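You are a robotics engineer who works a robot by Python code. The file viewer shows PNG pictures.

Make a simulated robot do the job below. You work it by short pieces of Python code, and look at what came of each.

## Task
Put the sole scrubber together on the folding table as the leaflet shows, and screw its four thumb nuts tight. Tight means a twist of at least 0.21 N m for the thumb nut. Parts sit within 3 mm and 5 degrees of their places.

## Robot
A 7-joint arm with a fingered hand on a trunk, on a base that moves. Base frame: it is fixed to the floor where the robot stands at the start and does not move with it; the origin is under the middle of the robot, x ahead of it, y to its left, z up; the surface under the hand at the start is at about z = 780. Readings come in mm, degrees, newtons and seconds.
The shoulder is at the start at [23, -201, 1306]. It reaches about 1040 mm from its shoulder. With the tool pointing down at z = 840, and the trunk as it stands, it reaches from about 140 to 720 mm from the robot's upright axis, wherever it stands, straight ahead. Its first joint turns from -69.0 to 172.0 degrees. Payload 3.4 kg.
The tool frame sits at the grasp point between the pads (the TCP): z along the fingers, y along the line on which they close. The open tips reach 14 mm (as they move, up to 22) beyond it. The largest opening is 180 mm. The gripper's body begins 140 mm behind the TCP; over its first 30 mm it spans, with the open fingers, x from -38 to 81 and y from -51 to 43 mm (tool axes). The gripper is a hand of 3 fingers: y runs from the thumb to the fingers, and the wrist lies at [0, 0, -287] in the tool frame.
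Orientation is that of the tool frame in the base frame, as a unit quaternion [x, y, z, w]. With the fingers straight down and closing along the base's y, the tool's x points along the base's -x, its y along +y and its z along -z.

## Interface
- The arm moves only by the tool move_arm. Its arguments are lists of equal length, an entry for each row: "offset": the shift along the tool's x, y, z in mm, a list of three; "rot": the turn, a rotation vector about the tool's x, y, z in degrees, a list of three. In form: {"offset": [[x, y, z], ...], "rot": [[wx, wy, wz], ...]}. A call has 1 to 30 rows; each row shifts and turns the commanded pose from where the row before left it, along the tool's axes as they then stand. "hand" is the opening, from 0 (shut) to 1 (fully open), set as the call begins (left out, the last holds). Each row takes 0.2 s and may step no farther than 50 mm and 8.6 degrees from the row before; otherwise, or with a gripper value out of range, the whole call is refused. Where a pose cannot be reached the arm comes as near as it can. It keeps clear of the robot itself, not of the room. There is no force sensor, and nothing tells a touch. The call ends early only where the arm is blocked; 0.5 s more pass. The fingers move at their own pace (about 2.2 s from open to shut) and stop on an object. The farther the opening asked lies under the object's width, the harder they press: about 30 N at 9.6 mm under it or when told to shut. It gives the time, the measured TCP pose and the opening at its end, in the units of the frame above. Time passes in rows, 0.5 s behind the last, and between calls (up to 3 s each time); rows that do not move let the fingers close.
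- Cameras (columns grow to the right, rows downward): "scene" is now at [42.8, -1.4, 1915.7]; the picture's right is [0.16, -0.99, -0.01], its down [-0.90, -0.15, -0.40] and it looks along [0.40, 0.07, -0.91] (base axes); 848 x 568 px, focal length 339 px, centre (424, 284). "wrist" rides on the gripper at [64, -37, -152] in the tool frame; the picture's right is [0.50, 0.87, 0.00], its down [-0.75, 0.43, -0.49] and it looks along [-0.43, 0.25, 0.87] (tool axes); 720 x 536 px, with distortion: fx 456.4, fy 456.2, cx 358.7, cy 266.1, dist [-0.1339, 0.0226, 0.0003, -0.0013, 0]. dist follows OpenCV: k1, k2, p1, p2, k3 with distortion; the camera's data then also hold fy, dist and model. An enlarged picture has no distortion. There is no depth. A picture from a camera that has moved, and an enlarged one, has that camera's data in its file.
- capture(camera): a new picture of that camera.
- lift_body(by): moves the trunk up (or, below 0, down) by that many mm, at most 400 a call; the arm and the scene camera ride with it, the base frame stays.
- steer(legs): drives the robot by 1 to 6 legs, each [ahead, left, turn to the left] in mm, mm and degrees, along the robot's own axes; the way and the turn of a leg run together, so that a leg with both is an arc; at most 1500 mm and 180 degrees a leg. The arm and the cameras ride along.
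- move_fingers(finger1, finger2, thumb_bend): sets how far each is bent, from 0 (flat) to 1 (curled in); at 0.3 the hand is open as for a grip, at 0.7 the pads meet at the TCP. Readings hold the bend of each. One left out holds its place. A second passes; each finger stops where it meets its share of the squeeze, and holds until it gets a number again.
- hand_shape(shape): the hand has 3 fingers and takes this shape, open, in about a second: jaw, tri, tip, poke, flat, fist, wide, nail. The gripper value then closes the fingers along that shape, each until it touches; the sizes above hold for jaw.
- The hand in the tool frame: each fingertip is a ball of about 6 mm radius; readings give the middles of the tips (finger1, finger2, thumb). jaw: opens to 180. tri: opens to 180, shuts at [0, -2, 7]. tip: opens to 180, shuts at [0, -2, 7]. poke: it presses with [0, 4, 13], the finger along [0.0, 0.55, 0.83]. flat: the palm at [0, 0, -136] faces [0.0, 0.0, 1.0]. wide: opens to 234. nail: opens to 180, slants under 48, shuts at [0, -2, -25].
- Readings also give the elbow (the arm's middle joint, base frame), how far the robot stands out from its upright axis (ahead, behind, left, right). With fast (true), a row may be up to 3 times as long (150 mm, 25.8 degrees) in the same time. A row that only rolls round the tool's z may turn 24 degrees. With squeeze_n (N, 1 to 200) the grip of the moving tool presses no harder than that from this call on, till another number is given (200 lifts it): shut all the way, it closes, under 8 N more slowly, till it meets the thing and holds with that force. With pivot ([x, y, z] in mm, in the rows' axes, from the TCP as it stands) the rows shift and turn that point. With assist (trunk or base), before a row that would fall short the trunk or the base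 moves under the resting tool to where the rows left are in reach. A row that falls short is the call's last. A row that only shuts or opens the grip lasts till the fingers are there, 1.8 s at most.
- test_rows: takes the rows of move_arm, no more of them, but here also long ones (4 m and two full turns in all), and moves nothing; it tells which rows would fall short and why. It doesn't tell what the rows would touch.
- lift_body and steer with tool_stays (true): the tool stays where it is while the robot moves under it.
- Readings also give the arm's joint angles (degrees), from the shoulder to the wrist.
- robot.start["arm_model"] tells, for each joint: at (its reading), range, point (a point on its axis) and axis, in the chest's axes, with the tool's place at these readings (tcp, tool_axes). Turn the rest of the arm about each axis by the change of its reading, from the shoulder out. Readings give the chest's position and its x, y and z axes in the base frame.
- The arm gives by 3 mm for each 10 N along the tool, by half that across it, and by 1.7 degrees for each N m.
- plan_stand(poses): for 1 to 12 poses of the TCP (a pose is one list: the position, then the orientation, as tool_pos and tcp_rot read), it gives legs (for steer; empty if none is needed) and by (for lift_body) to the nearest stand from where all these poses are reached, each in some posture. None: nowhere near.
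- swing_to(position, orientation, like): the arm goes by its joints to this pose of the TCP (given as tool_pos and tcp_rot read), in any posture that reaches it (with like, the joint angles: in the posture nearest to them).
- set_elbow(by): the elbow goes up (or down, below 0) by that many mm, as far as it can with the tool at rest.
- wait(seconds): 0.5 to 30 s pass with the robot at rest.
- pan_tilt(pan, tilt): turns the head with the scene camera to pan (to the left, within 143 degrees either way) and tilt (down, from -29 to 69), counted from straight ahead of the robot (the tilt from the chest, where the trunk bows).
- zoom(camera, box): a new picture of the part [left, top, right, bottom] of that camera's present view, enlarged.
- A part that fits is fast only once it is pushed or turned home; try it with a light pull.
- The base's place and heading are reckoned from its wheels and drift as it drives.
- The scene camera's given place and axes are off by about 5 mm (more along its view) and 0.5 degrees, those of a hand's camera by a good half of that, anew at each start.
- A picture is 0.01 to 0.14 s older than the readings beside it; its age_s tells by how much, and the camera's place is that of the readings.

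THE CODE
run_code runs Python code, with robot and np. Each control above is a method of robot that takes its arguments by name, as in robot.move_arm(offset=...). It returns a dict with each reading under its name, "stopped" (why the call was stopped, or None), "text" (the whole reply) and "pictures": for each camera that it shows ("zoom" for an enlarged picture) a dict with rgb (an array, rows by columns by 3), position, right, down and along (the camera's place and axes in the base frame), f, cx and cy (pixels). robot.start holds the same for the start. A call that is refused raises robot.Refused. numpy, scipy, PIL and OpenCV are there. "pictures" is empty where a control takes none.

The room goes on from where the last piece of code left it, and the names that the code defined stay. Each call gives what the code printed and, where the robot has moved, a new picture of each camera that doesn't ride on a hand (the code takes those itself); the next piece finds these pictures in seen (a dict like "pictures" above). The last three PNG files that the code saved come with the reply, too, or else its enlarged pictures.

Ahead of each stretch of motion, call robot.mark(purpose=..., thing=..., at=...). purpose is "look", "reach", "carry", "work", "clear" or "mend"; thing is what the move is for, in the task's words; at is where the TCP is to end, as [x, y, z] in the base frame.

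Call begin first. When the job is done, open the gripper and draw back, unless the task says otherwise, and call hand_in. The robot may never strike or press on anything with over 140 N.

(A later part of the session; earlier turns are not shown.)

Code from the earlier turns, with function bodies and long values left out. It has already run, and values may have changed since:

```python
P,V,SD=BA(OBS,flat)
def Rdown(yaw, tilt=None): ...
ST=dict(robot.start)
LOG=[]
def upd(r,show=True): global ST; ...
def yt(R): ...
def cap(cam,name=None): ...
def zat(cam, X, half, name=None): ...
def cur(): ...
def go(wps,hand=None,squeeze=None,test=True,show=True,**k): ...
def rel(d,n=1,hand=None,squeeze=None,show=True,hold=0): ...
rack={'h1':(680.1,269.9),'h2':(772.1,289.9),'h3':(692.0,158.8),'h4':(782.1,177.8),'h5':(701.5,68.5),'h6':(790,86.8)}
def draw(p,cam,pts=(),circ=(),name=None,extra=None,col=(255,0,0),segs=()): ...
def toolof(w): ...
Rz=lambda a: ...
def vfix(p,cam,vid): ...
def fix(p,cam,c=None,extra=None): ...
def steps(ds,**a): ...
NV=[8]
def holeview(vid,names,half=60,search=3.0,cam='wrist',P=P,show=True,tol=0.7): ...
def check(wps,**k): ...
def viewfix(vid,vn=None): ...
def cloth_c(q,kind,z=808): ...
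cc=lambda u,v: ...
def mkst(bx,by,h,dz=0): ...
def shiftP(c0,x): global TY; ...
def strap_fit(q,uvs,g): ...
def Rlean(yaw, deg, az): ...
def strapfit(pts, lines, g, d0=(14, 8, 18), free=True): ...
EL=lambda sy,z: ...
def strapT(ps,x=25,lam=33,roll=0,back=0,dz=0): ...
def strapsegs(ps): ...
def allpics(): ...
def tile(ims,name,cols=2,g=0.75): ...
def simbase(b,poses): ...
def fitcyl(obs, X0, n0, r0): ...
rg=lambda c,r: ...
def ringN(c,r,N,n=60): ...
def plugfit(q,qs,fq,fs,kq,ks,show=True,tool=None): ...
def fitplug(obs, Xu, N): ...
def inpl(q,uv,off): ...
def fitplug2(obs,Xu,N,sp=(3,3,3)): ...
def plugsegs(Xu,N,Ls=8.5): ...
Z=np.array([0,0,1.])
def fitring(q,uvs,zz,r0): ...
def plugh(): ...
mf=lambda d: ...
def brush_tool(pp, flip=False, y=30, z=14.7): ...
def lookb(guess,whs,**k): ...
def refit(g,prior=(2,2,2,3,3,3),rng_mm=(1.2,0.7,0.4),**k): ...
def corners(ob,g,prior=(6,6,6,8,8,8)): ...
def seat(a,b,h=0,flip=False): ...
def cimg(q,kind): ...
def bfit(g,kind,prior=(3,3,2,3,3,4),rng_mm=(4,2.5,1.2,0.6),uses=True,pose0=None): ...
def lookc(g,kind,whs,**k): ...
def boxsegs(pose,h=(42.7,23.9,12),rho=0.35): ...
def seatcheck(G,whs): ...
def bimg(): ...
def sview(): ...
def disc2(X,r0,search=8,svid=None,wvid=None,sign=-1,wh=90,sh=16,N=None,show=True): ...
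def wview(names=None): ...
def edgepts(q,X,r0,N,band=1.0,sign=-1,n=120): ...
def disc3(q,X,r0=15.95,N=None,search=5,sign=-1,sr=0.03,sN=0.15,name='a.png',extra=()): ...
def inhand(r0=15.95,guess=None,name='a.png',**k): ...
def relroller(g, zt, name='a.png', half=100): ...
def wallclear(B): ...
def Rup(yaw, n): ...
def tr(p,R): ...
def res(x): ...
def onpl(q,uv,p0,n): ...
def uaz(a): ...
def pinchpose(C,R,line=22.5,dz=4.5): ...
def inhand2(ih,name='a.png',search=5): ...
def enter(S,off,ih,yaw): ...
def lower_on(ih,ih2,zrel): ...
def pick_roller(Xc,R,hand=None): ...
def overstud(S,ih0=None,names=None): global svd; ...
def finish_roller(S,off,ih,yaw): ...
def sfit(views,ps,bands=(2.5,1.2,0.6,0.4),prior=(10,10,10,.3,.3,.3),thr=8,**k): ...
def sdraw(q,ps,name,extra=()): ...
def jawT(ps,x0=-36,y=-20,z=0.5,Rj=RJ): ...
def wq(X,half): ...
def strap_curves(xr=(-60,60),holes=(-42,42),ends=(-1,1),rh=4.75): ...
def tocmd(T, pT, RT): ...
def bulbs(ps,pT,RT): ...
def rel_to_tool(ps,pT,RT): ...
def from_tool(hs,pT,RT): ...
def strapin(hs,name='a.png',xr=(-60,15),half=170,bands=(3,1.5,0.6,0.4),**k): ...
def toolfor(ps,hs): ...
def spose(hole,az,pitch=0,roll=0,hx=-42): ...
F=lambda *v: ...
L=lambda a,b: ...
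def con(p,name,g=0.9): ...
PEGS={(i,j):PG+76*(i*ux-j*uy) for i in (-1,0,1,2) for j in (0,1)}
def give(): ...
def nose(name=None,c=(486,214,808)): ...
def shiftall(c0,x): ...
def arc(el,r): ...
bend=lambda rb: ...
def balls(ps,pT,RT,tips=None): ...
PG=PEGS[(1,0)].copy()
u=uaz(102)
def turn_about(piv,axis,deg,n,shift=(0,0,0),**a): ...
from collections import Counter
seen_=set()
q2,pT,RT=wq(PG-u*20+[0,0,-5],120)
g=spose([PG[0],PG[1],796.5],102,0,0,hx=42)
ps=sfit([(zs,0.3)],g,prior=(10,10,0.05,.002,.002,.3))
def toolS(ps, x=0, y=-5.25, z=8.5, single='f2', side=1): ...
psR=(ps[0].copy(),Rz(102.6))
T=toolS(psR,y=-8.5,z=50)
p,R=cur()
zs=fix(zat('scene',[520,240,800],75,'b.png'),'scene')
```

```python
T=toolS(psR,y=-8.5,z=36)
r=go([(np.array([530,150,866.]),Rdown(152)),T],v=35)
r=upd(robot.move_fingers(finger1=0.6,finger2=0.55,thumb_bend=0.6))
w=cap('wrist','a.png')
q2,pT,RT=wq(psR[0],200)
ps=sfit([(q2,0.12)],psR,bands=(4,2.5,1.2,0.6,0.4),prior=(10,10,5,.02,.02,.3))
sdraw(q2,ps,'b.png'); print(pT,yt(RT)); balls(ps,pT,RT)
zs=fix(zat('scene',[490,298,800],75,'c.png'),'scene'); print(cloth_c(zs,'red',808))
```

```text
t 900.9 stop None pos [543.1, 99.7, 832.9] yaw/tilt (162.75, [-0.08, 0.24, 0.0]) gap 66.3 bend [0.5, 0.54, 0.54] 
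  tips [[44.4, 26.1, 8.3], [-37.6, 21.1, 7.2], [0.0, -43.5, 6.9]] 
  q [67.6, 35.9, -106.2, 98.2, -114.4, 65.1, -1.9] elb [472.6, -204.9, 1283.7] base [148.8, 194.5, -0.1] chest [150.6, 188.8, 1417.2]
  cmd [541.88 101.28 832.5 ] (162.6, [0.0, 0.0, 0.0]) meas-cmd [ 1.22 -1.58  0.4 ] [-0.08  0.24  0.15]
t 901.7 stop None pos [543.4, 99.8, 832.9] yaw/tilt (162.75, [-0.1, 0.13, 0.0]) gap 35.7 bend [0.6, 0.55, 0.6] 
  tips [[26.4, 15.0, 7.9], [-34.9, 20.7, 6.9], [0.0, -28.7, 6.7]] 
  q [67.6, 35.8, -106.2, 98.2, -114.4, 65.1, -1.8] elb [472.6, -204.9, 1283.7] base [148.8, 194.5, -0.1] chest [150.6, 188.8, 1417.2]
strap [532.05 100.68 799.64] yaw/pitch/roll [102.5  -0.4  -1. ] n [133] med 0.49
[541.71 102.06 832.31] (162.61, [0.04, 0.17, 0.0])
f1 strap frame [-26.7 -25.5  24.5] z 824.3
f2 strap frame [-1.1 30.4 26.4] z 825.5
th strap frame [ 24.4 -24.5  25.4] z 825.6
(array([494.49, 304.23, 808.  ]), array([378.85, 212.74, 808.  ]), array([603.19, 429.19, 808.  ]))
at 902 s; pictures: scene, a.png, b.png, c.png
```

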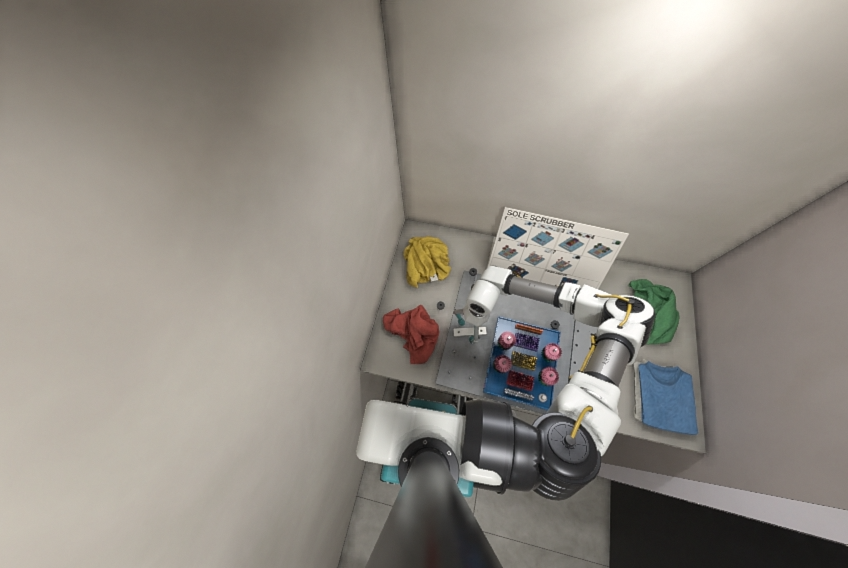

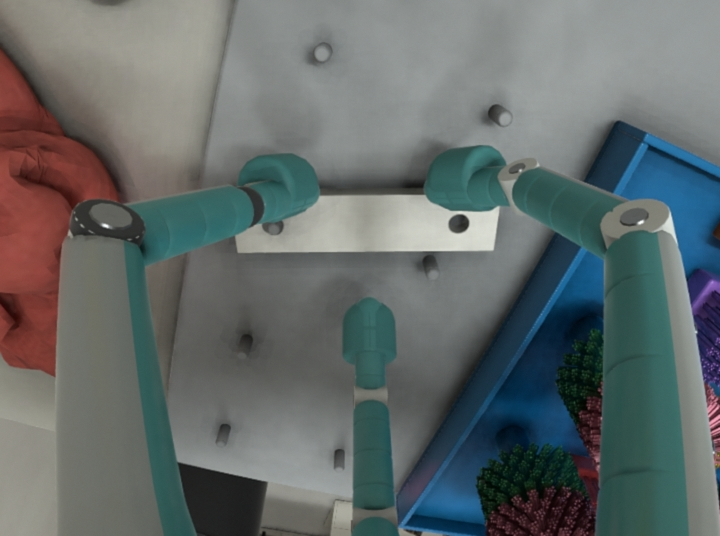

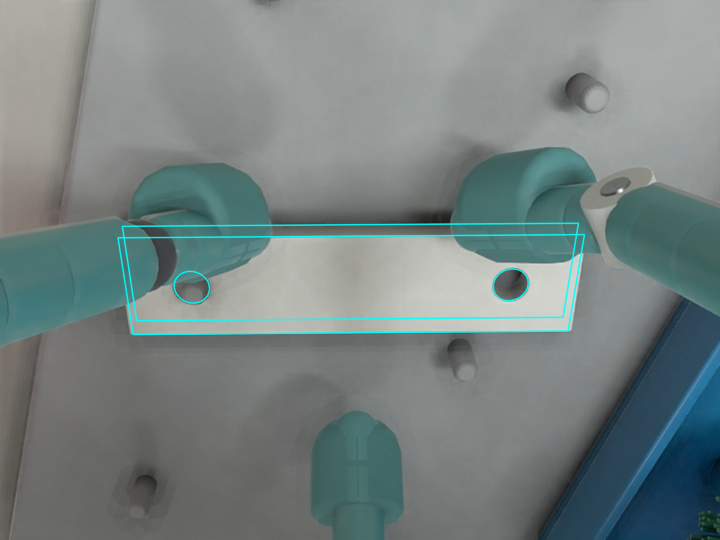

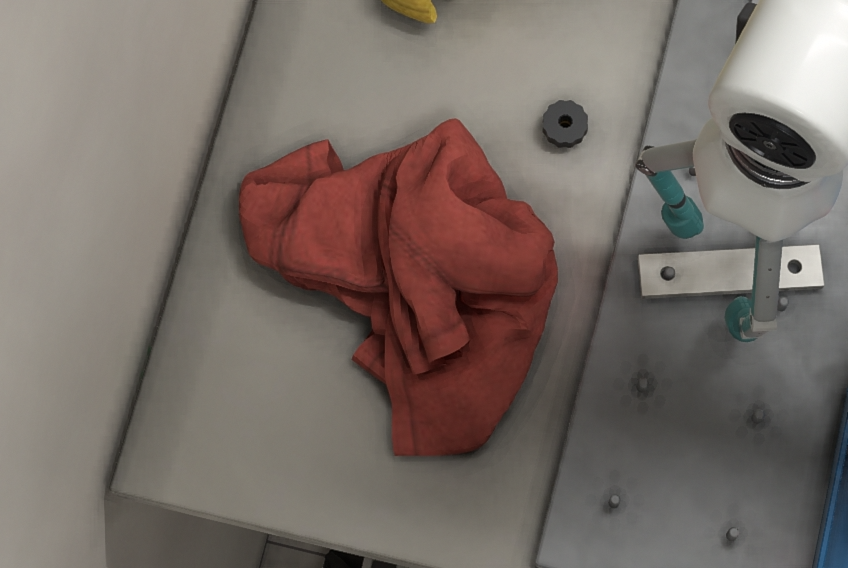

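```python
ey=ps[1].apply([0,1,0]); ey[2]=0; ex=ps[1].apply([1,0,0]); ex[2]=0
d=ey*2.5+ex*1.2
r=steps([d*0.5+[0,0,-7],d*0.5+[0,0,-8],[0,0,-6],[0,0,-3],ey*1+[0,0,-2],ey*1+[0,0,-1]])
q2,pT,RT=wq(psR[0],200)
ps=sfit([(q2,0.12)],ps,bands=(2.5,1.2,0.6,0.4),prior=(10,10,5,.02,.02,.3))
sdraw(q2,ps,'b.png'); print(pT,yt(RT)); balls(ps,pT,RT)
```

```text
t 903.1 stop None pos [538.6, 102.7, 806.7] yaw/tilt (162.64, [-0.1, 0.13, 0.0]) gap 35.5 bend [0.6, 0.55, 0.6] 
  tips [[24.4, 14.8, 8.3], [-34.9, 20.7, 6.9], [0.0, -28.7, 6.7]] 
  q [65.2, 34.7, -106.7, 95.6, -116.2, 63.2, -1.9] elb [469.8, -199.3, 1270.2] base [148.8, 194.5, -0.1] chest [150.5, 188.9, 1417.2]
  cmd [537.23 101.47 805.5 ] (162.6, [0.0, 0.0, 0.0]) meas-cmd [1.37 1.23 1.2 ] [-0.1   0.13  0.04]
strap [533.06 100.51 798.9 ] yaw/pitch/roll [102.6  -0.4  -1.1] n [150] med 0.42
[538.59 103.04 806.36] (162.7, [-0.04, 0.04, 0.0])
f1 strap frame [-23.7 -19.7  -1.1] z 798.1
f2 strap frame [ 0.7 34.6  1.2] z 799.5
th strap frame [ 26.1 -20.3   0.2] z 799.6
at 903 s; pictures: scene, b.png
```

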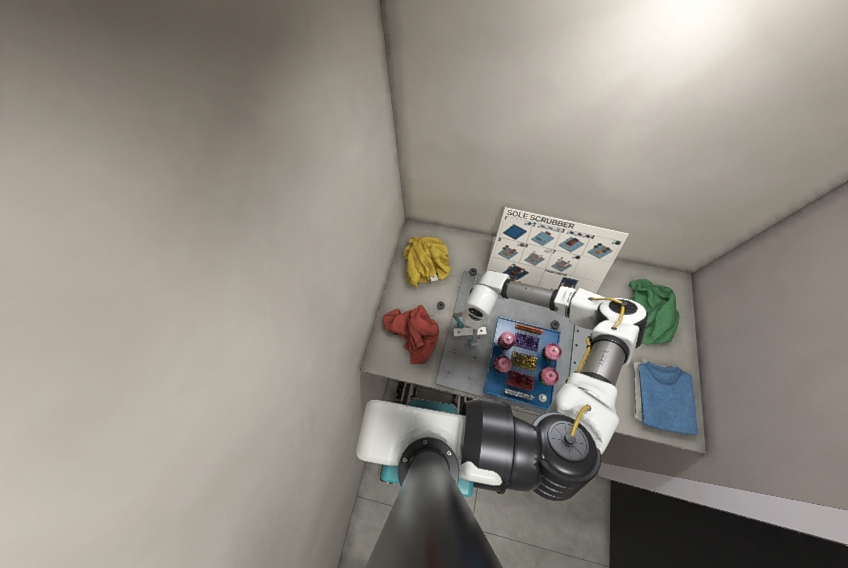

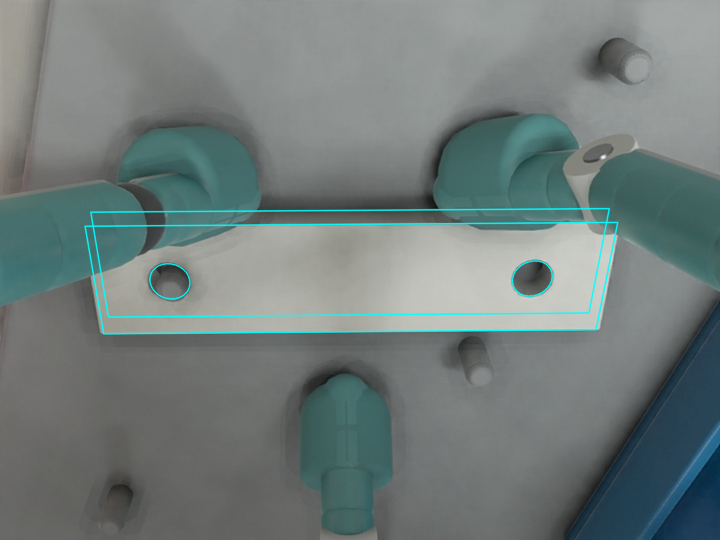

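```python
r=rel([0,0,-1.5],1,squeeze=10)
r=upd(robot.move_fingers(finger2=0.68))
q2,pT,RT=wq(psR[0],200)
ps=sfit([(q2,0.12)],ps,bands=(2.5,1.2,0.6,0.4),prior=(10,10,5,.05,.05,.3))
sdraw(q2,ps,'b.png'); print(pT,yt(RT)); balls(ps,pT,RT)
```

```text
t 903.9 stop None pos [538.2, 101.7, 806.4] yaw/tilt (162.75, [-0.08, 0.24, 0.0]) gap 34.3 bend [0.61, 0.55, 0.6] 
  tips [[23.7, 13.4, 7.3], [-35.7, 19.7, 7.2], [0.0, -28.7, 6.7]] 
  q [65.1, 34.7, -106.7, 95.4, -115.9, 63.1, -2.3] elb [471.6, -199.4, 1269.3] base [148.8, 194.5, -0.1] chest [150.6, 189.1, 1417.5]
  cmd [537.23 101.47 804.  ] (162.6, [0.0, 0.0, 0.0]) meas-cmd [0.97 0.23 2.4 ] [-0.08  0.24  0.15]
t 905.4 stop None pos [537.8, 101.4, 806.3] yaw/tilt (162.75, [-0.24, 0.73, 0.0]) gap 31.2 bend [0.62, 0.56, 0.6] 
  tips [[21.2, 12.7, 8.0], [-33.7, 18.5, 8.6], [0.0, -28.7, 6.7]] 
  q [65.2, 34.5, -106.6, 95.1, -115.4, 63.4, -2.7] elb [465.6, -196.8, 1269.2] base [148.7, 194.5, -0.1] chest [150.1, 189.3, 1417.5]
strap [530.94  99.28 800.69] yaw/pitch/roll [101.5  -0.   -0.9] n [29] med 0.29
[535.63 101.39 808.  ] (162.69, [-0.17, 0.74, 0.0])
f1 strap frame [-20.2 -17.3  -1.1] z 799.8
f2 strap frame [ 1.2 33.5 -0.3] z 799.9
th strap frame [ 26.3 -18.8   0.1] z 801.1
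at 905 s; pictures: scene, b.png
```

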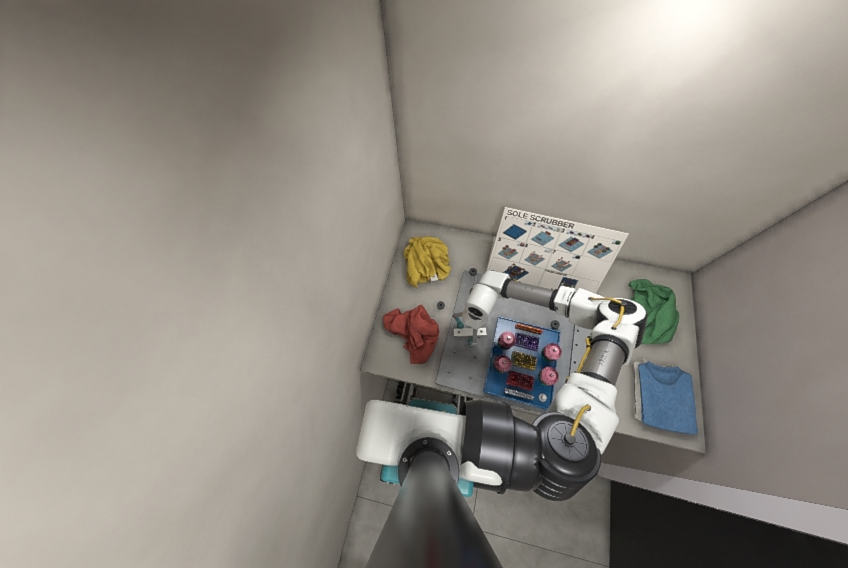

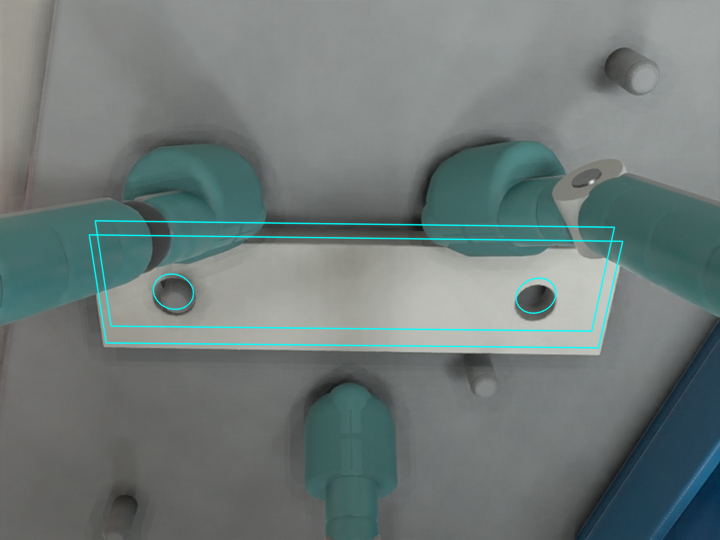

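```python
r=rel([0,0,2.0],2,hold=2)
q2,pT,RT=wq(psR[0],200)
ps=sfit([(q2,0.12)],ps,bands=(4,2.5,1.2,0.6,0.4),prior=(10,10,5,.05,.05,.3))
sdraw(q2,ps,'b.png'); print(pT,yt(RT)); balls(ps,pT,RT)
```

```text
t 906.3 stop None pos [537.3, 101.3, 806.2] yaw/tilt (162.75, [-0.04, 0.47, 0.0]) gap 35.7 bend [0.6, 0.56, 0.6] 
  tips [[25.2, 14.8, 6.5], [-33.7, 18.5, 8.6], [0.0, -28.7, 6.7]] 
  q [65.2, 34.7, -106.7, 95.6, -115.8, 63.3, -2.2] elb [468.7, -199.5, 1267.0] base [148.8, 194.5, -0.1] chest [150.8, 189.2, 1417.4]
  cmd [537.23 101.47 806.  ] (162.6, [0.0, 0.0, 0.0]) meas-cmd [ 0.07 -0.17  0.2 ] [-0.04  0.47  0.15]
strap [529.97 100.6  800.4 ] yaw/pitch/roll [100.6  -0.6  -0.9] n [166] med 0.43
[536.02 103.24 807.63] (162.76, [-0.01, 0.41, 0.0])
f1 strap frame [-23.3 -21.8   0.5] z 801.0
f2 strap frame [ 0.8 32.1 -0.6] z 799.3
th strap frame [ 26.9 -19.8  -0.1] z 800.9
at 906 s; pictures: scene, b.png
```

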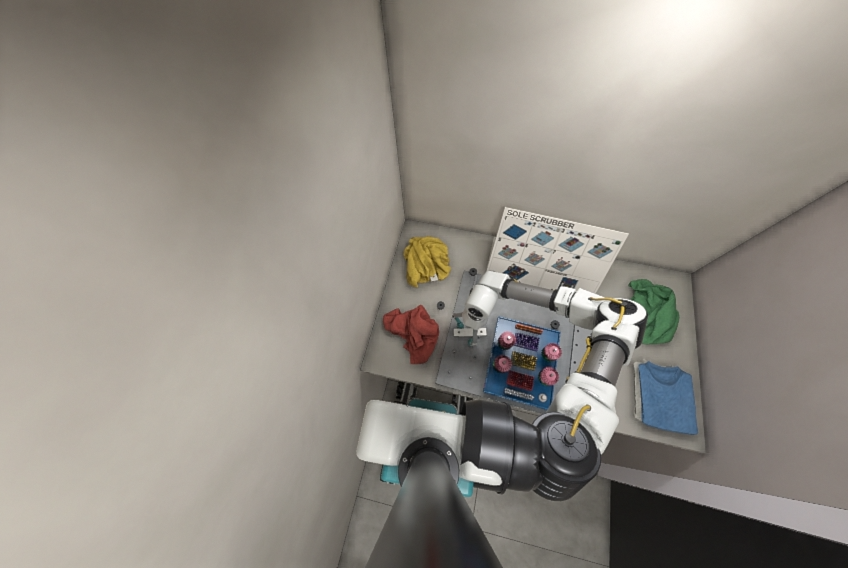

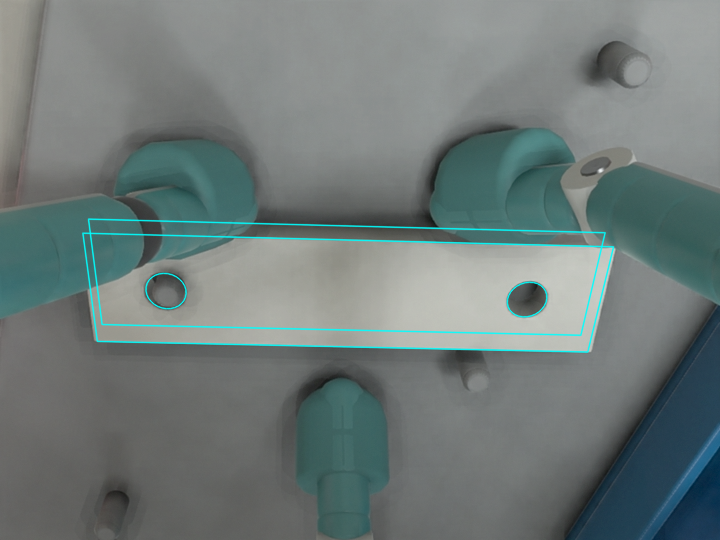

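```python
r=rel([0,0,1.0],1,squeeze=14)
r=upd(robot.move_fingers(finger2=0.68))
q2,pT,RT=wq(psR[0],200)
ps=sfit([(q2,0.12)],ps,bands=(4,2.5,1.2,0.6,0.4),prior=(10,10,5,.05,.05,.3))
sdraw(q2,ps,'b.png'); print(pT,yt(RT)); balls(ps,pT,RT)
```

```text
t 906.7 stop None pos [537.4, 101.3, 806.3] yaw/tilt (162.75, [-0.06, 0.36, 0.0]) gap 35.7 bend [0.6, 0.56, 0.6] 
  tips [[25.2, 14.8, 6.5], [-33.7, 18.5, 8.6], [0.0, -28.7, 6.7]] 
  q [65.2, 34.7, -106.7, 95.6, -115.9, 63.3, -2.1] elb [468.7, -199.5, 1267.0] base [148.8, 194.5, -0.1] chest [150.8, 189.2, 1417.4]
  cmd [537.23 101.47 807.  ] (162.6, [0.0, 0.0, 0.0]) meas-cmd [ 0.17 -0.17 -0.7 ] [-0.06  0.36  0.15]
t 907.6 stop None pos [536.0, 102.7, 806.8] yaw/tilt (162.75, [-0.06, 0.36, 0.0]) gap 35.7 bend [0.6, 0.58, 0.6] 
  tips [[25.2, 14.8, 6.5], [-27.9, 15.4, 9.4], [0.0, -28.7, 6.7]] 
  q [65.3, 34.8, -106.6, 95.8, -115.9, 63.4, -2.0] elb [470.4, -198.9, 1270.3] base [148.8, 194.5, -0.1] chest [150.8, 189.2, 1417.4]
strap [529.81  99.48 799.9 ] yaw/pitch/roll [100.6  -0.6  -0.8] n [159] med 0.44
[536.21 102.35 808.34] (162.81, [-0.02, 0.42, 0.0])
f1 strap frame [-23.2 -22.2   1.7] z 801.7
f2 strap frame [ 1.  25.1 -0.4] z 799.2
th strap frame [ 27.  -20.2   1.1] z 801.6
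at 908 s; pictures: scene, b.png
```

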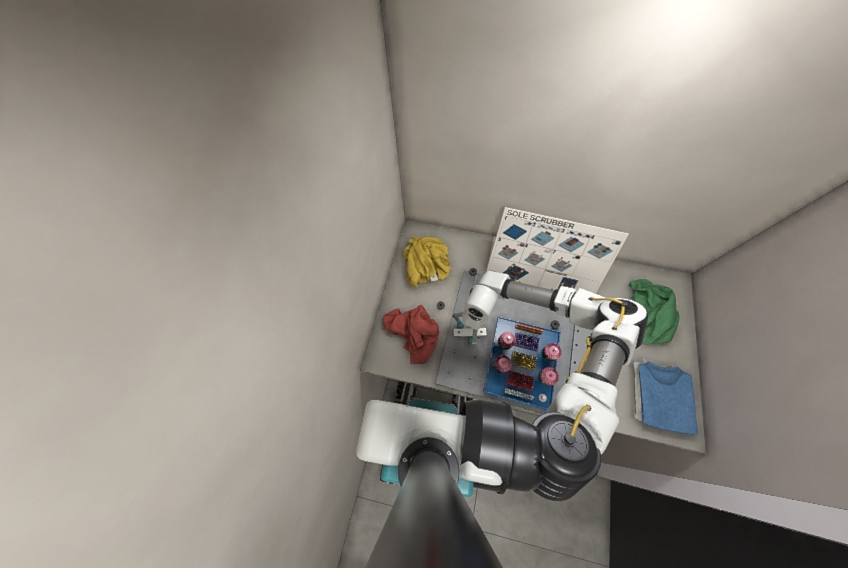

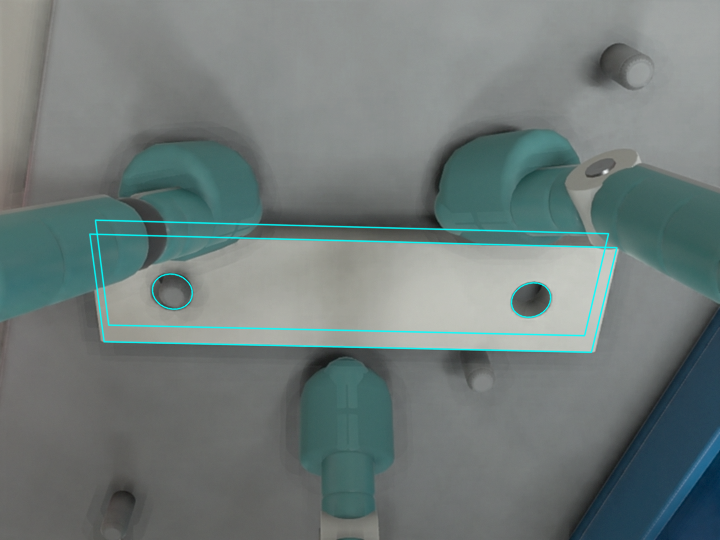

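```python
r=upd(robot.wait(seconds=0.5))
q2,pT,RT=wq(psR[0],200)
ps=sfit([(q2,0.12)],ps,bands=(4,2.5,1.2,0.6,0.4),prior=(10,10,5,.05,.05,.3))
sdraw(q2,ps,'b.png'); print(pT,yt(RT)); balls(ps,pT,RT)
```

```text
t 908.1 stop None pos [536.1, 102.7, 806.8] yaw/tilt (162.75, [-0.06, 0.36, 0.0]) gap 35.7 bend [0.6, 0.58, 0.6] 
  tips [[25.2, 14.8, 6.5], [-27.9, 15.4, 9.4], [0.0, -28.7, 6.7]] 
  q [65.3, 34.8, -106.6, 95.7, -115.9, 63.4, -2.0] elb [470.4, -198.9, 1270.3] base [148.8, 194.5, -0.1] chest [150.8, 189.2, 1417.4]
strap [529.72  99.55 800.01] yaw/pitch/roll [100.7  -0.4  -0.9] n [162] med 0.44
[536.23 102.36 808.43] (162.8, [-0.02, 0.41, 0.0])
f1 strap frame [-23.3 -22.2   1.6] z 801.8
f2 strap frame [ 1.  25.  -0.4] z 799.3
th strap frame [ 26.9 -20.3   1.1] z 801.7
at 908 s; pictures: scene, b.png
```

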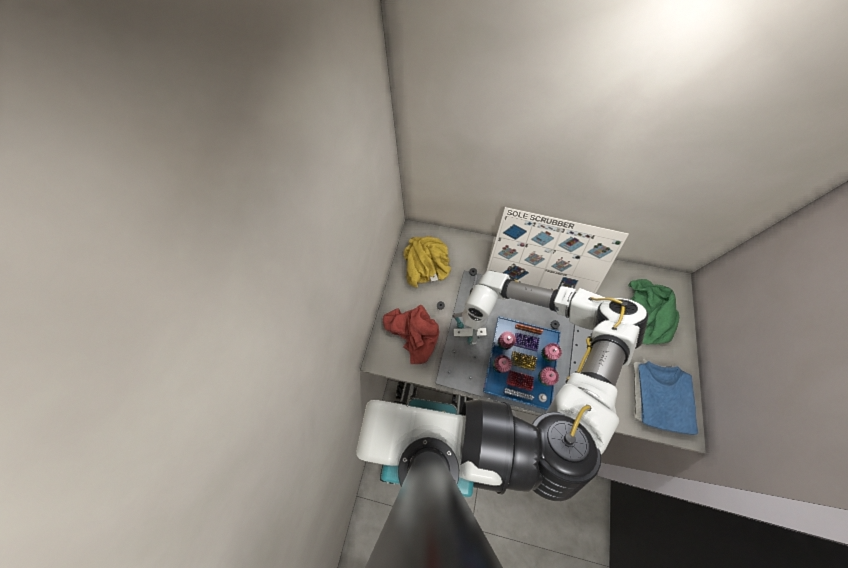

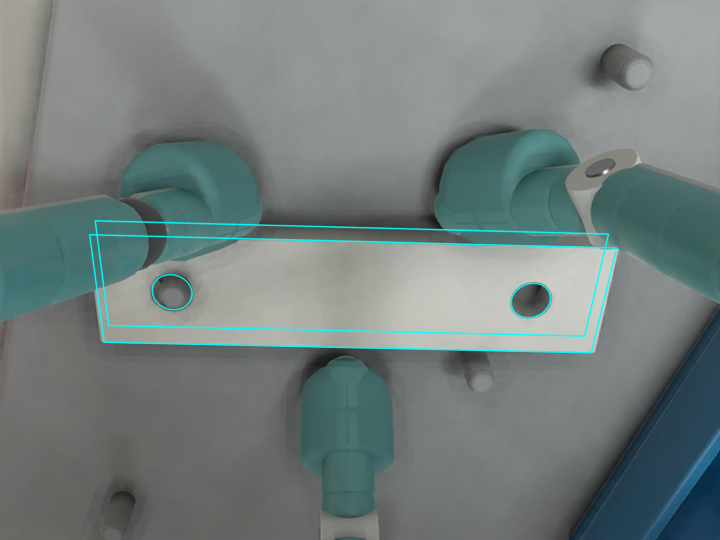

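```python
r=rel(np.array([0,0,1.5])+ey*1.0,1,squeeze=10,show=False)
r=upd(robot.move_fingers(finger2=0.68))
q2,pT,RT=wq(psR[0],200)
ps=sfit([(q2,0.12)],ps,bands=(4,2.5,1.2,0.6,0.4),prior=(10,10,5,.05,.05,.3))
sdraw(q2,ps,'b.png'); print(pT,yt(RT)); balls(ps,pT,RT)
```

```text
t 909.8 stop None pos [535.8, 102.3, 806.9] yaw/tilt (162.64, [0.02, 0.11, 0.0]) gap 34.8 bend [0.6, 0.62, 0.59] 
  tips [[24.6, 13.7, 7.0], [-21.2, 12.7, 9.1], [0.0, -28.7, 6.7]] 
  q [65.3, 34.9, -106.7, 96.1, -116.3, 63.4, -1.7] elb [467.3, -200.0, 1271.0] base [148.8, 194.5, -0.1] chest [151.5, 188.7, 1418.2]
strap [531.1   99.98 800.37] yaw/pitch/roll [102.9  -0.3  -1. ] n [138] med 0.41
[535.02 101.95 808.93] (162.6, [-0.04, 0.09, 0.0])
f1 strap frame [-23.2 -18.6   1.3] z 801.9
f2 strap frame [ 0.8 20.5 -0.1] z 799.9
th strap frame [ 25.8 -18.8   1.4] z 802.2
at 910 s; pictures: scene, b.png
```

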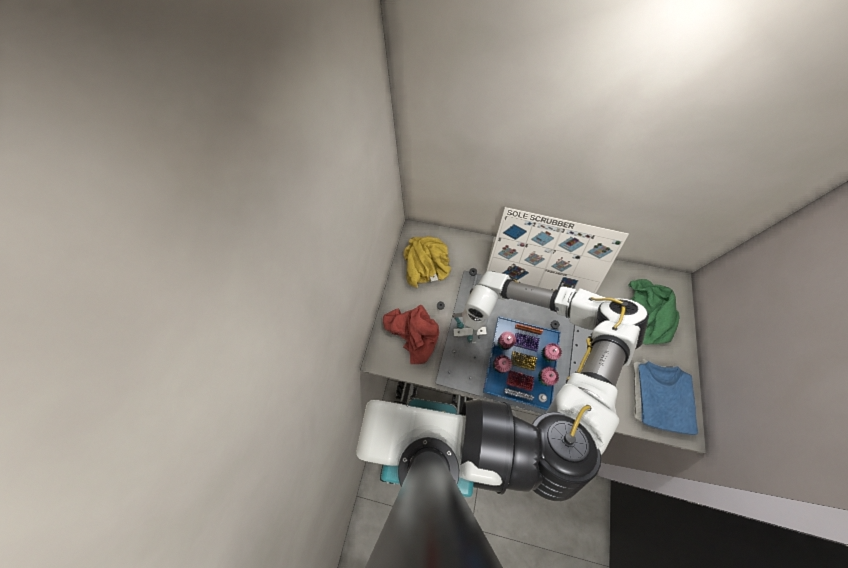

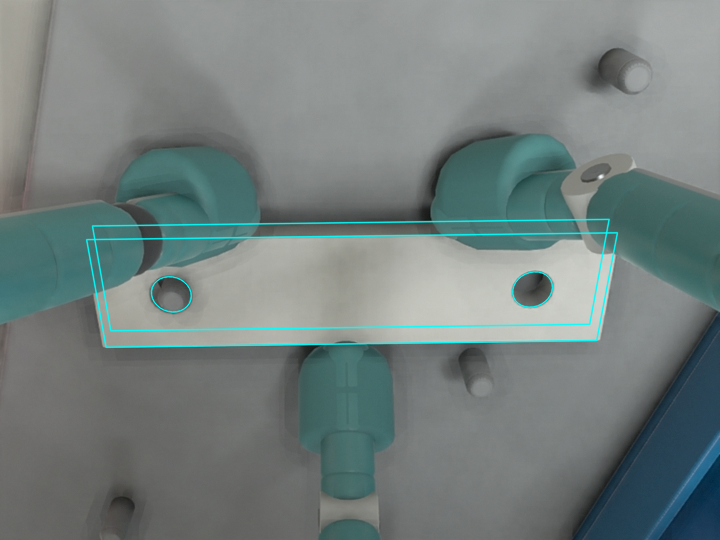

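```python
p,R=cur(); piv=p+R.apply(ST['fingertips'][1])
r=turn_about(piv,ex,2.5,3,shift=(0,0,-3.0))
q2,pT,RT=wq(psR[0],200)
ps=sfit([(q2,0.12)],ps,bands=(2.5,1.2,0.6,0.4),prior=(10,10,5,.05,.05,.3))
sdraw(q2,ps,'a.png'); print(pT,yt(RT)); balls(ps,pT,RT)
hs=rel_to_tool(ps,pT,RT)
```

```text
t 911.3 stop None pos [537.2, 102.8, 808.0] yaw/tilt (162.51, [-0.33, 2.37, 0.0]) gap 36.0 bend [0.59, 0.62, 0.61] 
  tips [[27.0, 14.6, 7.1], [-19.1, 11.4, 8.2], [-0.1, -27.3, 8.3]] 
  q [65.2, 34.0, -106.3, 93.5, -112.9, 64.1, -4.6] elb [471.3, -195.5, 1270.4] base [148.8, 194.5, -0.1] chest [149.8, 188.7, 1417.1]
  cmd [536.62 101.34 804.41] (162.6, [-0.54, 2.44, 0.0]) meas-cmd [0.58 1.46 3.59] [ 0.21 -0.07 -0.1 ]
strap [532.18 100.65 800.13] yaw/pitch/roll [103.3  -0.3  -0.8] n [140] med 0.48
[536.2  103.48 807.94] (162.61, [-0.29, 2.47, 0.0])
f1 strap frame [-24.5 -20.   -0.3] z 800.0
f2 strap frame [ 1.8 18.   0.8] z 800.7
th strap frame [ 25.4 -18.   -1.3] z 799.2
at 911 s; pictures: scene, a.png
```

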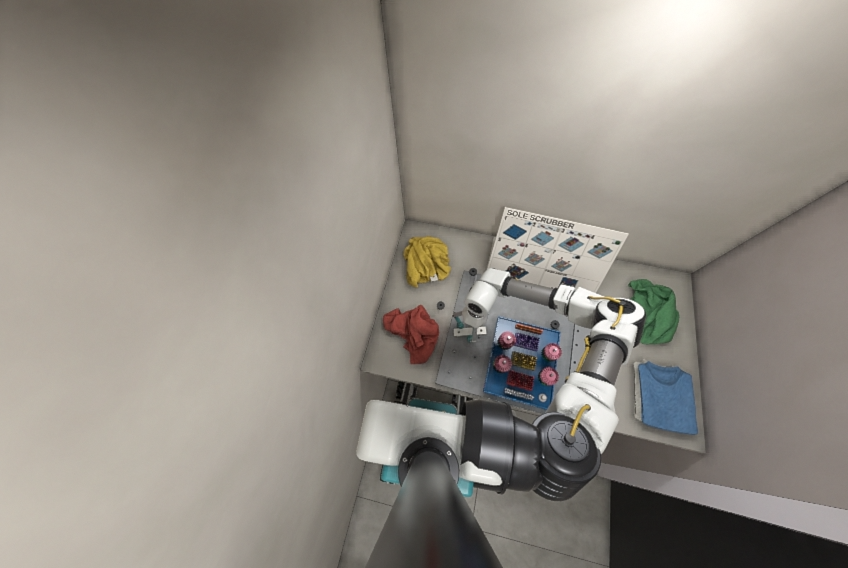

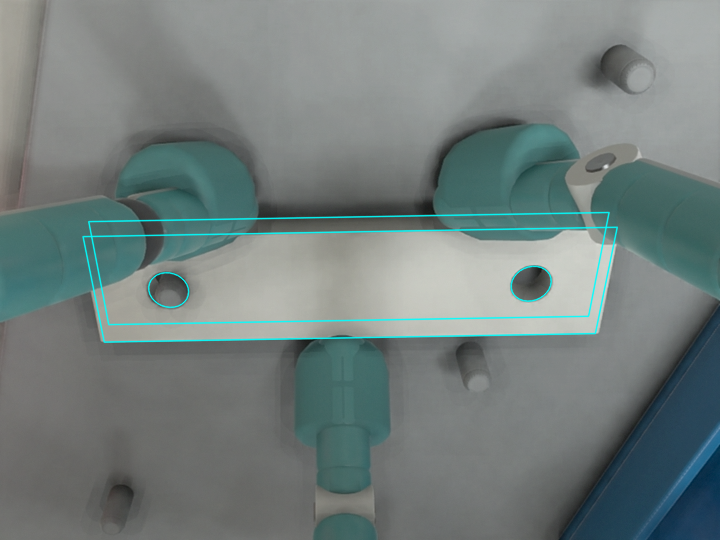

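```python
robot.mark(purpose='carry',thing='white strap',at=[444.7,-174.4,905])
r=steps([[0,0,2],[0,0,2],[0,0,3],[0,0,4],[0,0,6],[0,0,6]])
def sin2(hs,name='a.png',bands=(4,2.5,1.2,0.6,0.4),half=200):
    w_=cap('wrist'); pT,RT=toolof(w_); g=from_tool(hs,pT,RT); q_,pT,RT=wq(g[0],half); g=from_tool(hs,pT,RT)
    ps=sfit([(q_,0.12)],g,bands=bands,prior=(6,6,6,.15,.15,.3)); sdraw(q_,ps,name); balls(ps,pT,RT); return rel_to_tool(ps,pT,RT),ps
hs2,ps=sin2(hs)
print(hs[0],hs2[0],np.degrees((hs2[1]*hs[1].inv()).as_rotvec()))
```

```text
t 913.3 stop None pos [538.1, 102.0, 827.8] yaw/tilt (162.51, [-0.65, 2.54, 0.0]) gap 34.2 bend [0.61, 0.62, 0.6] 
  tips [[23.3, 14.5, 7.6], [-20.6, 11.1, 9.1], [0.4, -29.9, 8.3]] 
  q [66.9, 34.9, -105.7, 96.1, -112.1, 66.3, -3.7] elb [473.7, -200.8, 1277.6] base [148.8, 194.5, -0.1] chest [151.1, 187.9, 1417.6]
  cmd [536.62 101.34 827.41] (162.6, [-0.54, 2.44, 0.0]) meas-cmd [1.48 0.66 0.39] [-0.12  0.09 -0.09]
strap [532.06  99.93 819.63] yaw/pitch/roll [101.4   0.8  -0. ] n [149] med 0.46
f1 strap frame [-22.7 -18.4  -0.2] z 819.8
f2 strap frame [ 1.3 18.6  0.3] z 819.9
th strap frame [ 27.2 -19.5  -0.4] z 818.9
[-2.67  3.76  7.99] [-3.68  3.37  8.51] [-0.87 -0.17  2.04]
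at 913 s; pictures: scene, a.png
```

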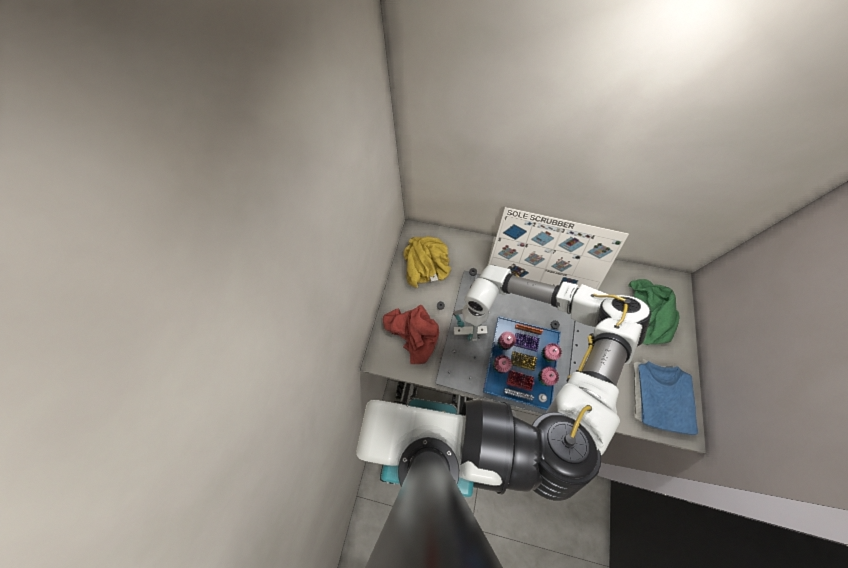

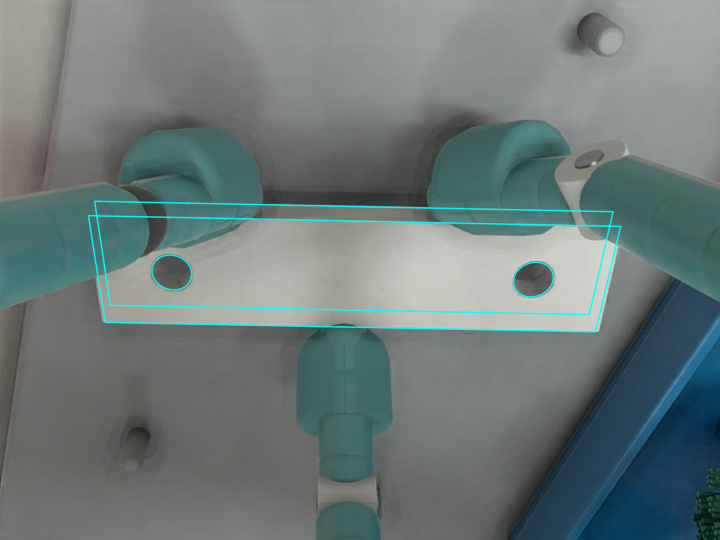

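```python
hs3,ps=sin2(hs2); print(hs3[0],np.degrees((hs3[1]*hs2[1].inv()).as_rotvec()))
def studmid(side):
    a,b=P['stN'+side],P['stF'+side]; d=b-a; return (a+b)/2,np.degrees(np.arctan2(d[1],d[0]))
for side in 'LR':
    M,azs=studmid(side); print(M,azs,np.linalg.norm(P['stN'+side]-P['stF'+side]))
M,azs=studmid('R')
T=toolfor((M+[0,0,8+12],Rz(azs)),hs3); print(T[0],yt(T[1]))
p,R=cur()
wps=[(p+[0,-10,110],Rdown(150)*Rdown(162.6).inv()*R),(np.array([480,-60,975.]),Rdown(95)*Rdown(162.6).inv()*R),(T[0]+[0,0,35],T[1]),T]
check(wps,v=35)
```

```text
strap [532.07  99.93 819.68] yaw/pitch/roll [101.4   0.8  -0.1] n [148] med 0.46
f1 strap frame [-22.7 -18.4  -0.3] z 819.8
f2 strap frame [ 1.3 18.6  0.3] z 819.9
th strap frame [ 27.2 -19.5  -0.5] z 818.9
[-3.68  3.37  8.46] [0.07 0.12 0.01]
[459.59 -18.9  908.42] -5.451068603552582 84.090337739137
[ 444.66 -174.35  908.43] -5.452535411739745 84.04664966692548
[ 445.25 -179.69  936.66] (55.89, [2.73, -0.93, 0.0])
rows 19 q end [  69.   90. -101.  118. -105.   59.   67.] err 0.1 clear {'right': (242, 'elbow'), 'left': (302, 'wrist'), 'far': (306, 'wrist'), 'table': (182, 'hand')} | every row is in reach
at 913 s; pictures: scene, a.png
```

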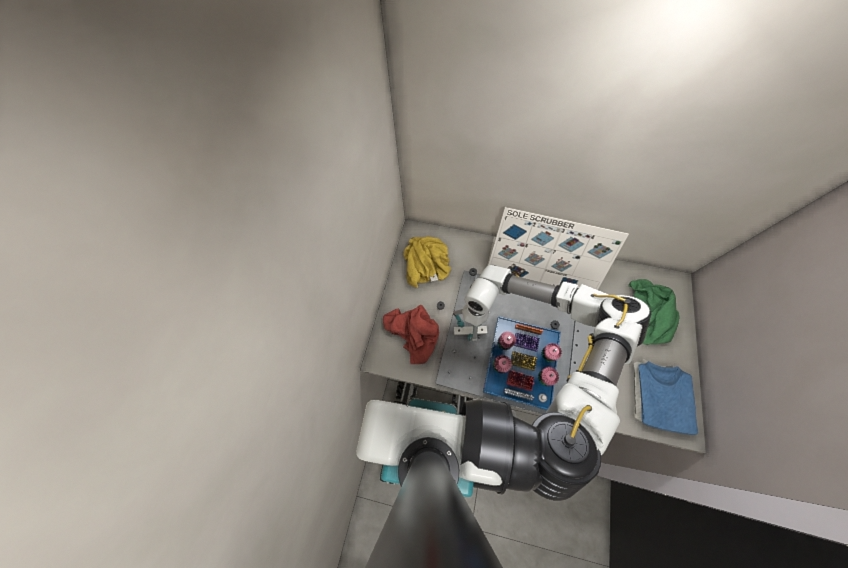

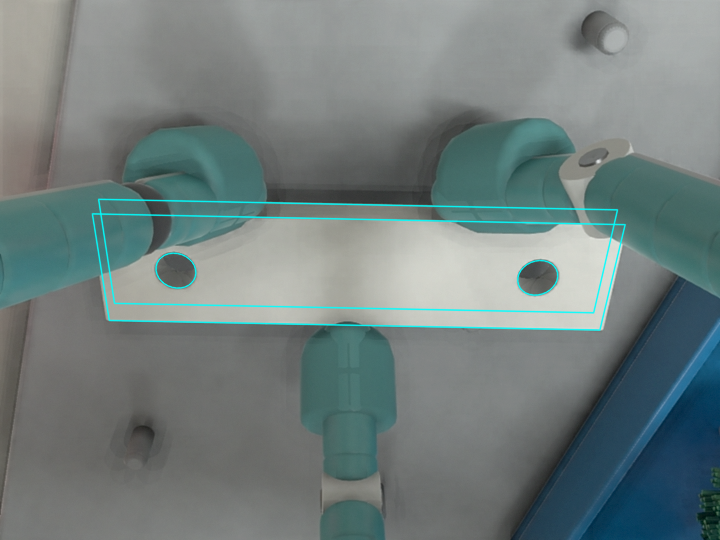

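```python
M,azs=studmid('L')
T=toolfor((M+[0,0,8+9],Rz(azs)),hs3); print(T[0],yt(T[1]))
robot.mark(purpose='carry',thing='white strap',at=(T[0]-[0,0,31]).tolist())
p,R=cur()
wps=[(p+[-5,-5,95],Rdown(135)*Rdown(162.6).inv()*R),(np.array([490,35,958.]),Rdown(85)*Rdown(162.6).inv()*R),(T[0]+[0,4,14],T[1]),T]
check(wps,v=28,w=7)
r=go(wps,v=28,w=7,blend=25)
hs4,ps=sin2(hs3); print(hs4[0],np.degrees((hs4[1]*hs3[1].inv()).as_rotvec()))
w=cap('wrist','b.png'); z=zat('scene',M,35,'c.png')
```

```text
[460.18 -24.24 933.65] (55.9, [2.73, -0.93, 0.0])
rows 18 q end [  64.   67.  -94.  125. -115.   70.   96.] err 0.1 clear {'right': (296, 'elbow'), 'left': (302, 'wrist'), 'far': (308, 'wrist'), 'table': (178, 'hand')} | every row is in reach
t 917.3 stop None pos [460.4, -24.2, 934.3] yaw/tilt (55.79, [2.83, -0.7, 0.0]) gap 33.8 bend [0.61, 0.62, 0.6] 
  tips [[23.3, 14.5, 7.6], [-20.6, 11.1, 9.1], [0.4, -29.9, 8.3]] 
  q [63.9, 67.0, -93.9, 124.9, -114.7, 70.9, 96.4] elb [330.0, -347.3, 1336.9] base [148.7, 194.5, -0.1] chest [149.9, 187.2, 1417.1]
  cmd [460.18 -24.24 933.65] (55.9, [2.73, -0.93, 0.0]) meas-cmd [0.22 0.04 0.65] [ 0.1   0.23 -0.1 ]
strap [459.89 -16.65 924.39] yaw/pitch/roll [-5.3  0.3  0.8] n [131] med 0.41
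f1 strap frame [-22.9 -18.2  -0.1] z 924.2
f2 strap frame [ 1.2 18.7  0.2] z 924.8
th strap frame [ 27.  -19.5  -0.2] z 923.8
[-3.67  3.2   8.53] [-0.39 -0.45 -0.18]
at 917 s; pictures: scene, a.png, b.png, c.png
```

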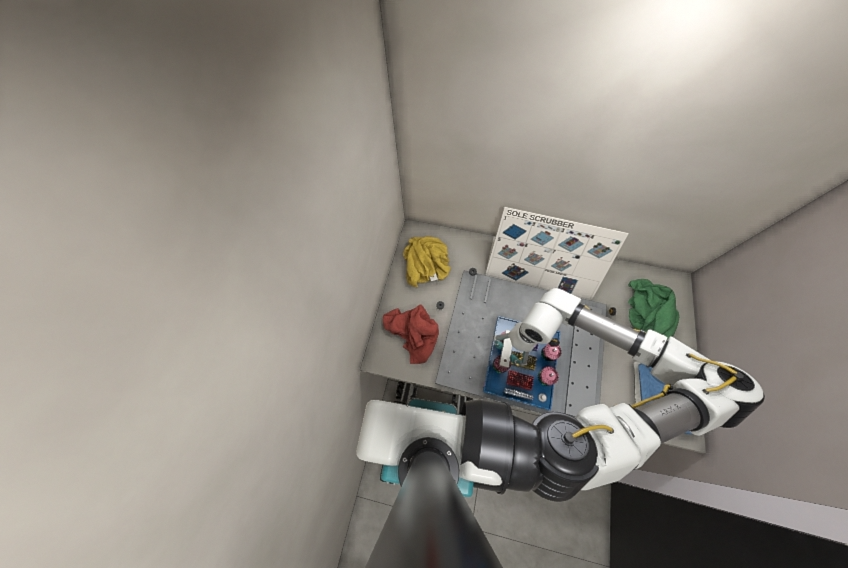

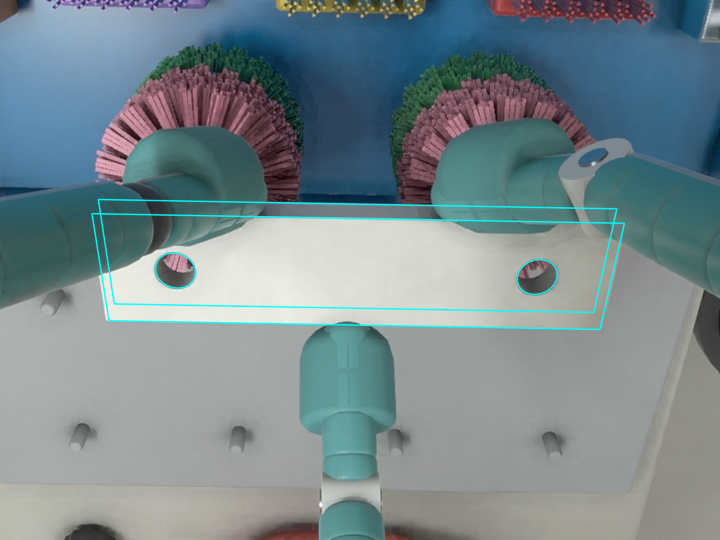

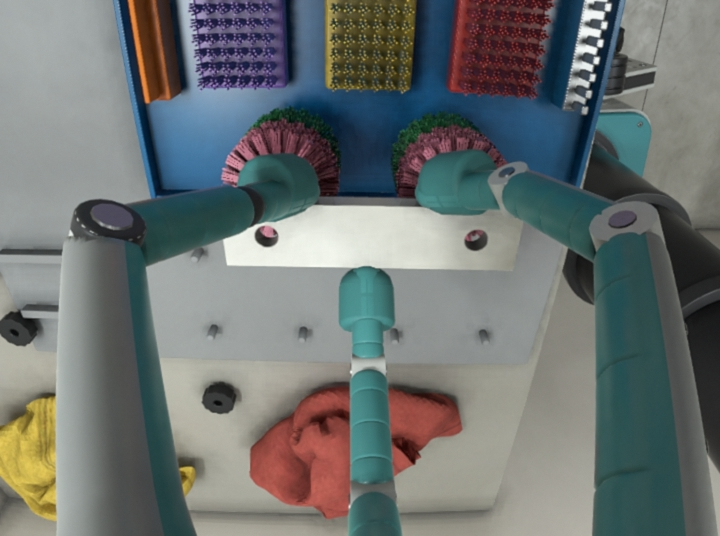

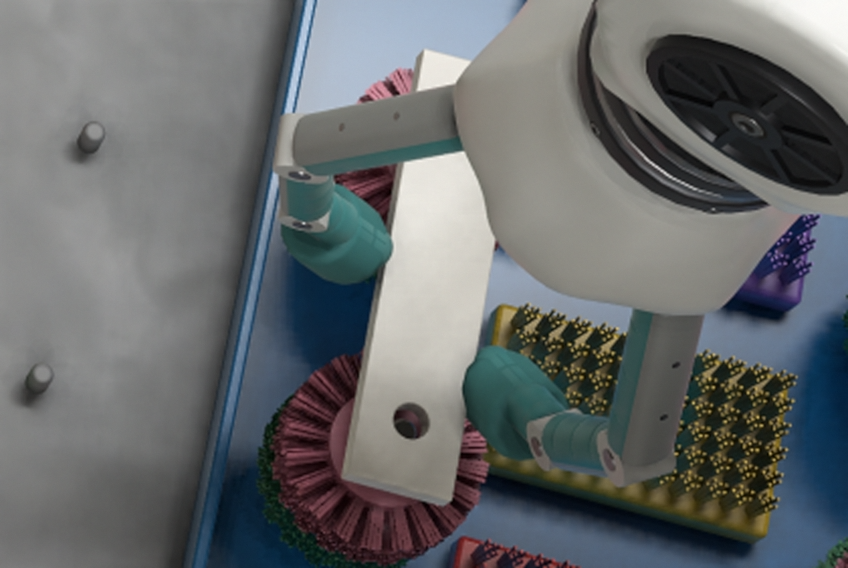

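```python
def sview2(excl=()):
    n=NV[0]; NV[0]+=1; v='s%d'%n; holeview(v,list(rack)+[k for k in ['stFL','stFR','stNL','stNR'] if k not in excl],cam='scene',show=False); viewfix(v); return v
svd=sview2(('stFL','stNL'))
qs=vfix(zat('scene',ps[0],30),'scene',svd)
pss=sfit([(qs,0.15)],ps,bands=(4,2.5,1.2,0.6,0.4),prior=(6,6,0.02,.002,.002,.05),holes=(-42,))
sdraw(qs,pss,'a.png',extra=[ringN(P['stNL'],3,Z),ringN(P['stFL'],3,Z),ringN(P['stNL']-[0,0,22.3],15.95,Z)])
for k,hx in (('stNL',-42),('stFL',42)): print(k,pss[0]+pss[1].apply([hx,0,-8])-P[k])
pss2=sfit([(qs,0.15)],pss,bands=(0.6,0.4),prior=(6,6,6,.002,.002,.05),holes=(-42,))
for k,hx in (('stNL',-42),('stFL',42)): print(k,pss2[0]+pss2[1].apply([hx,0,-8])-P[k])
qw,pT,RT=wq(ps[0]+[0,0,-20],300)
draw(qw,None,segs=[ringN(P[k],3,Z) for k in ('stNL','stFL')]+[ringN(PEGS[k]*[1,1,0]+[0,0,804.5],3.3,Z) for k in PEGS],name='b.png')
print(qs['position'],qw['position'])
```

```text
s86 7 [-0.3   0.47 -0.13  0.02  0.08  0.14] maxres 1.1
strap [459.42 -17.74 924.39] yaw/pitch/roll [-5.3  0.7  4.4] n [90] med 0.47
stNL [-0.17  1.67  8.5 ]
stFL [-0.25  1.91  7.48]
strap [459.74 -17.95 923.22] yaw/pitch/roll [-5.3  0.7  4.4] n [90] med 0.38
stNL [0.14 1.44 7.34]
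stFL [0.07 1.71 6.31]
[ 173.4   193.58 2031.97] [ 457.81 -104.88 1083.43]
at 917 s; pictures: a.png, b.png
```

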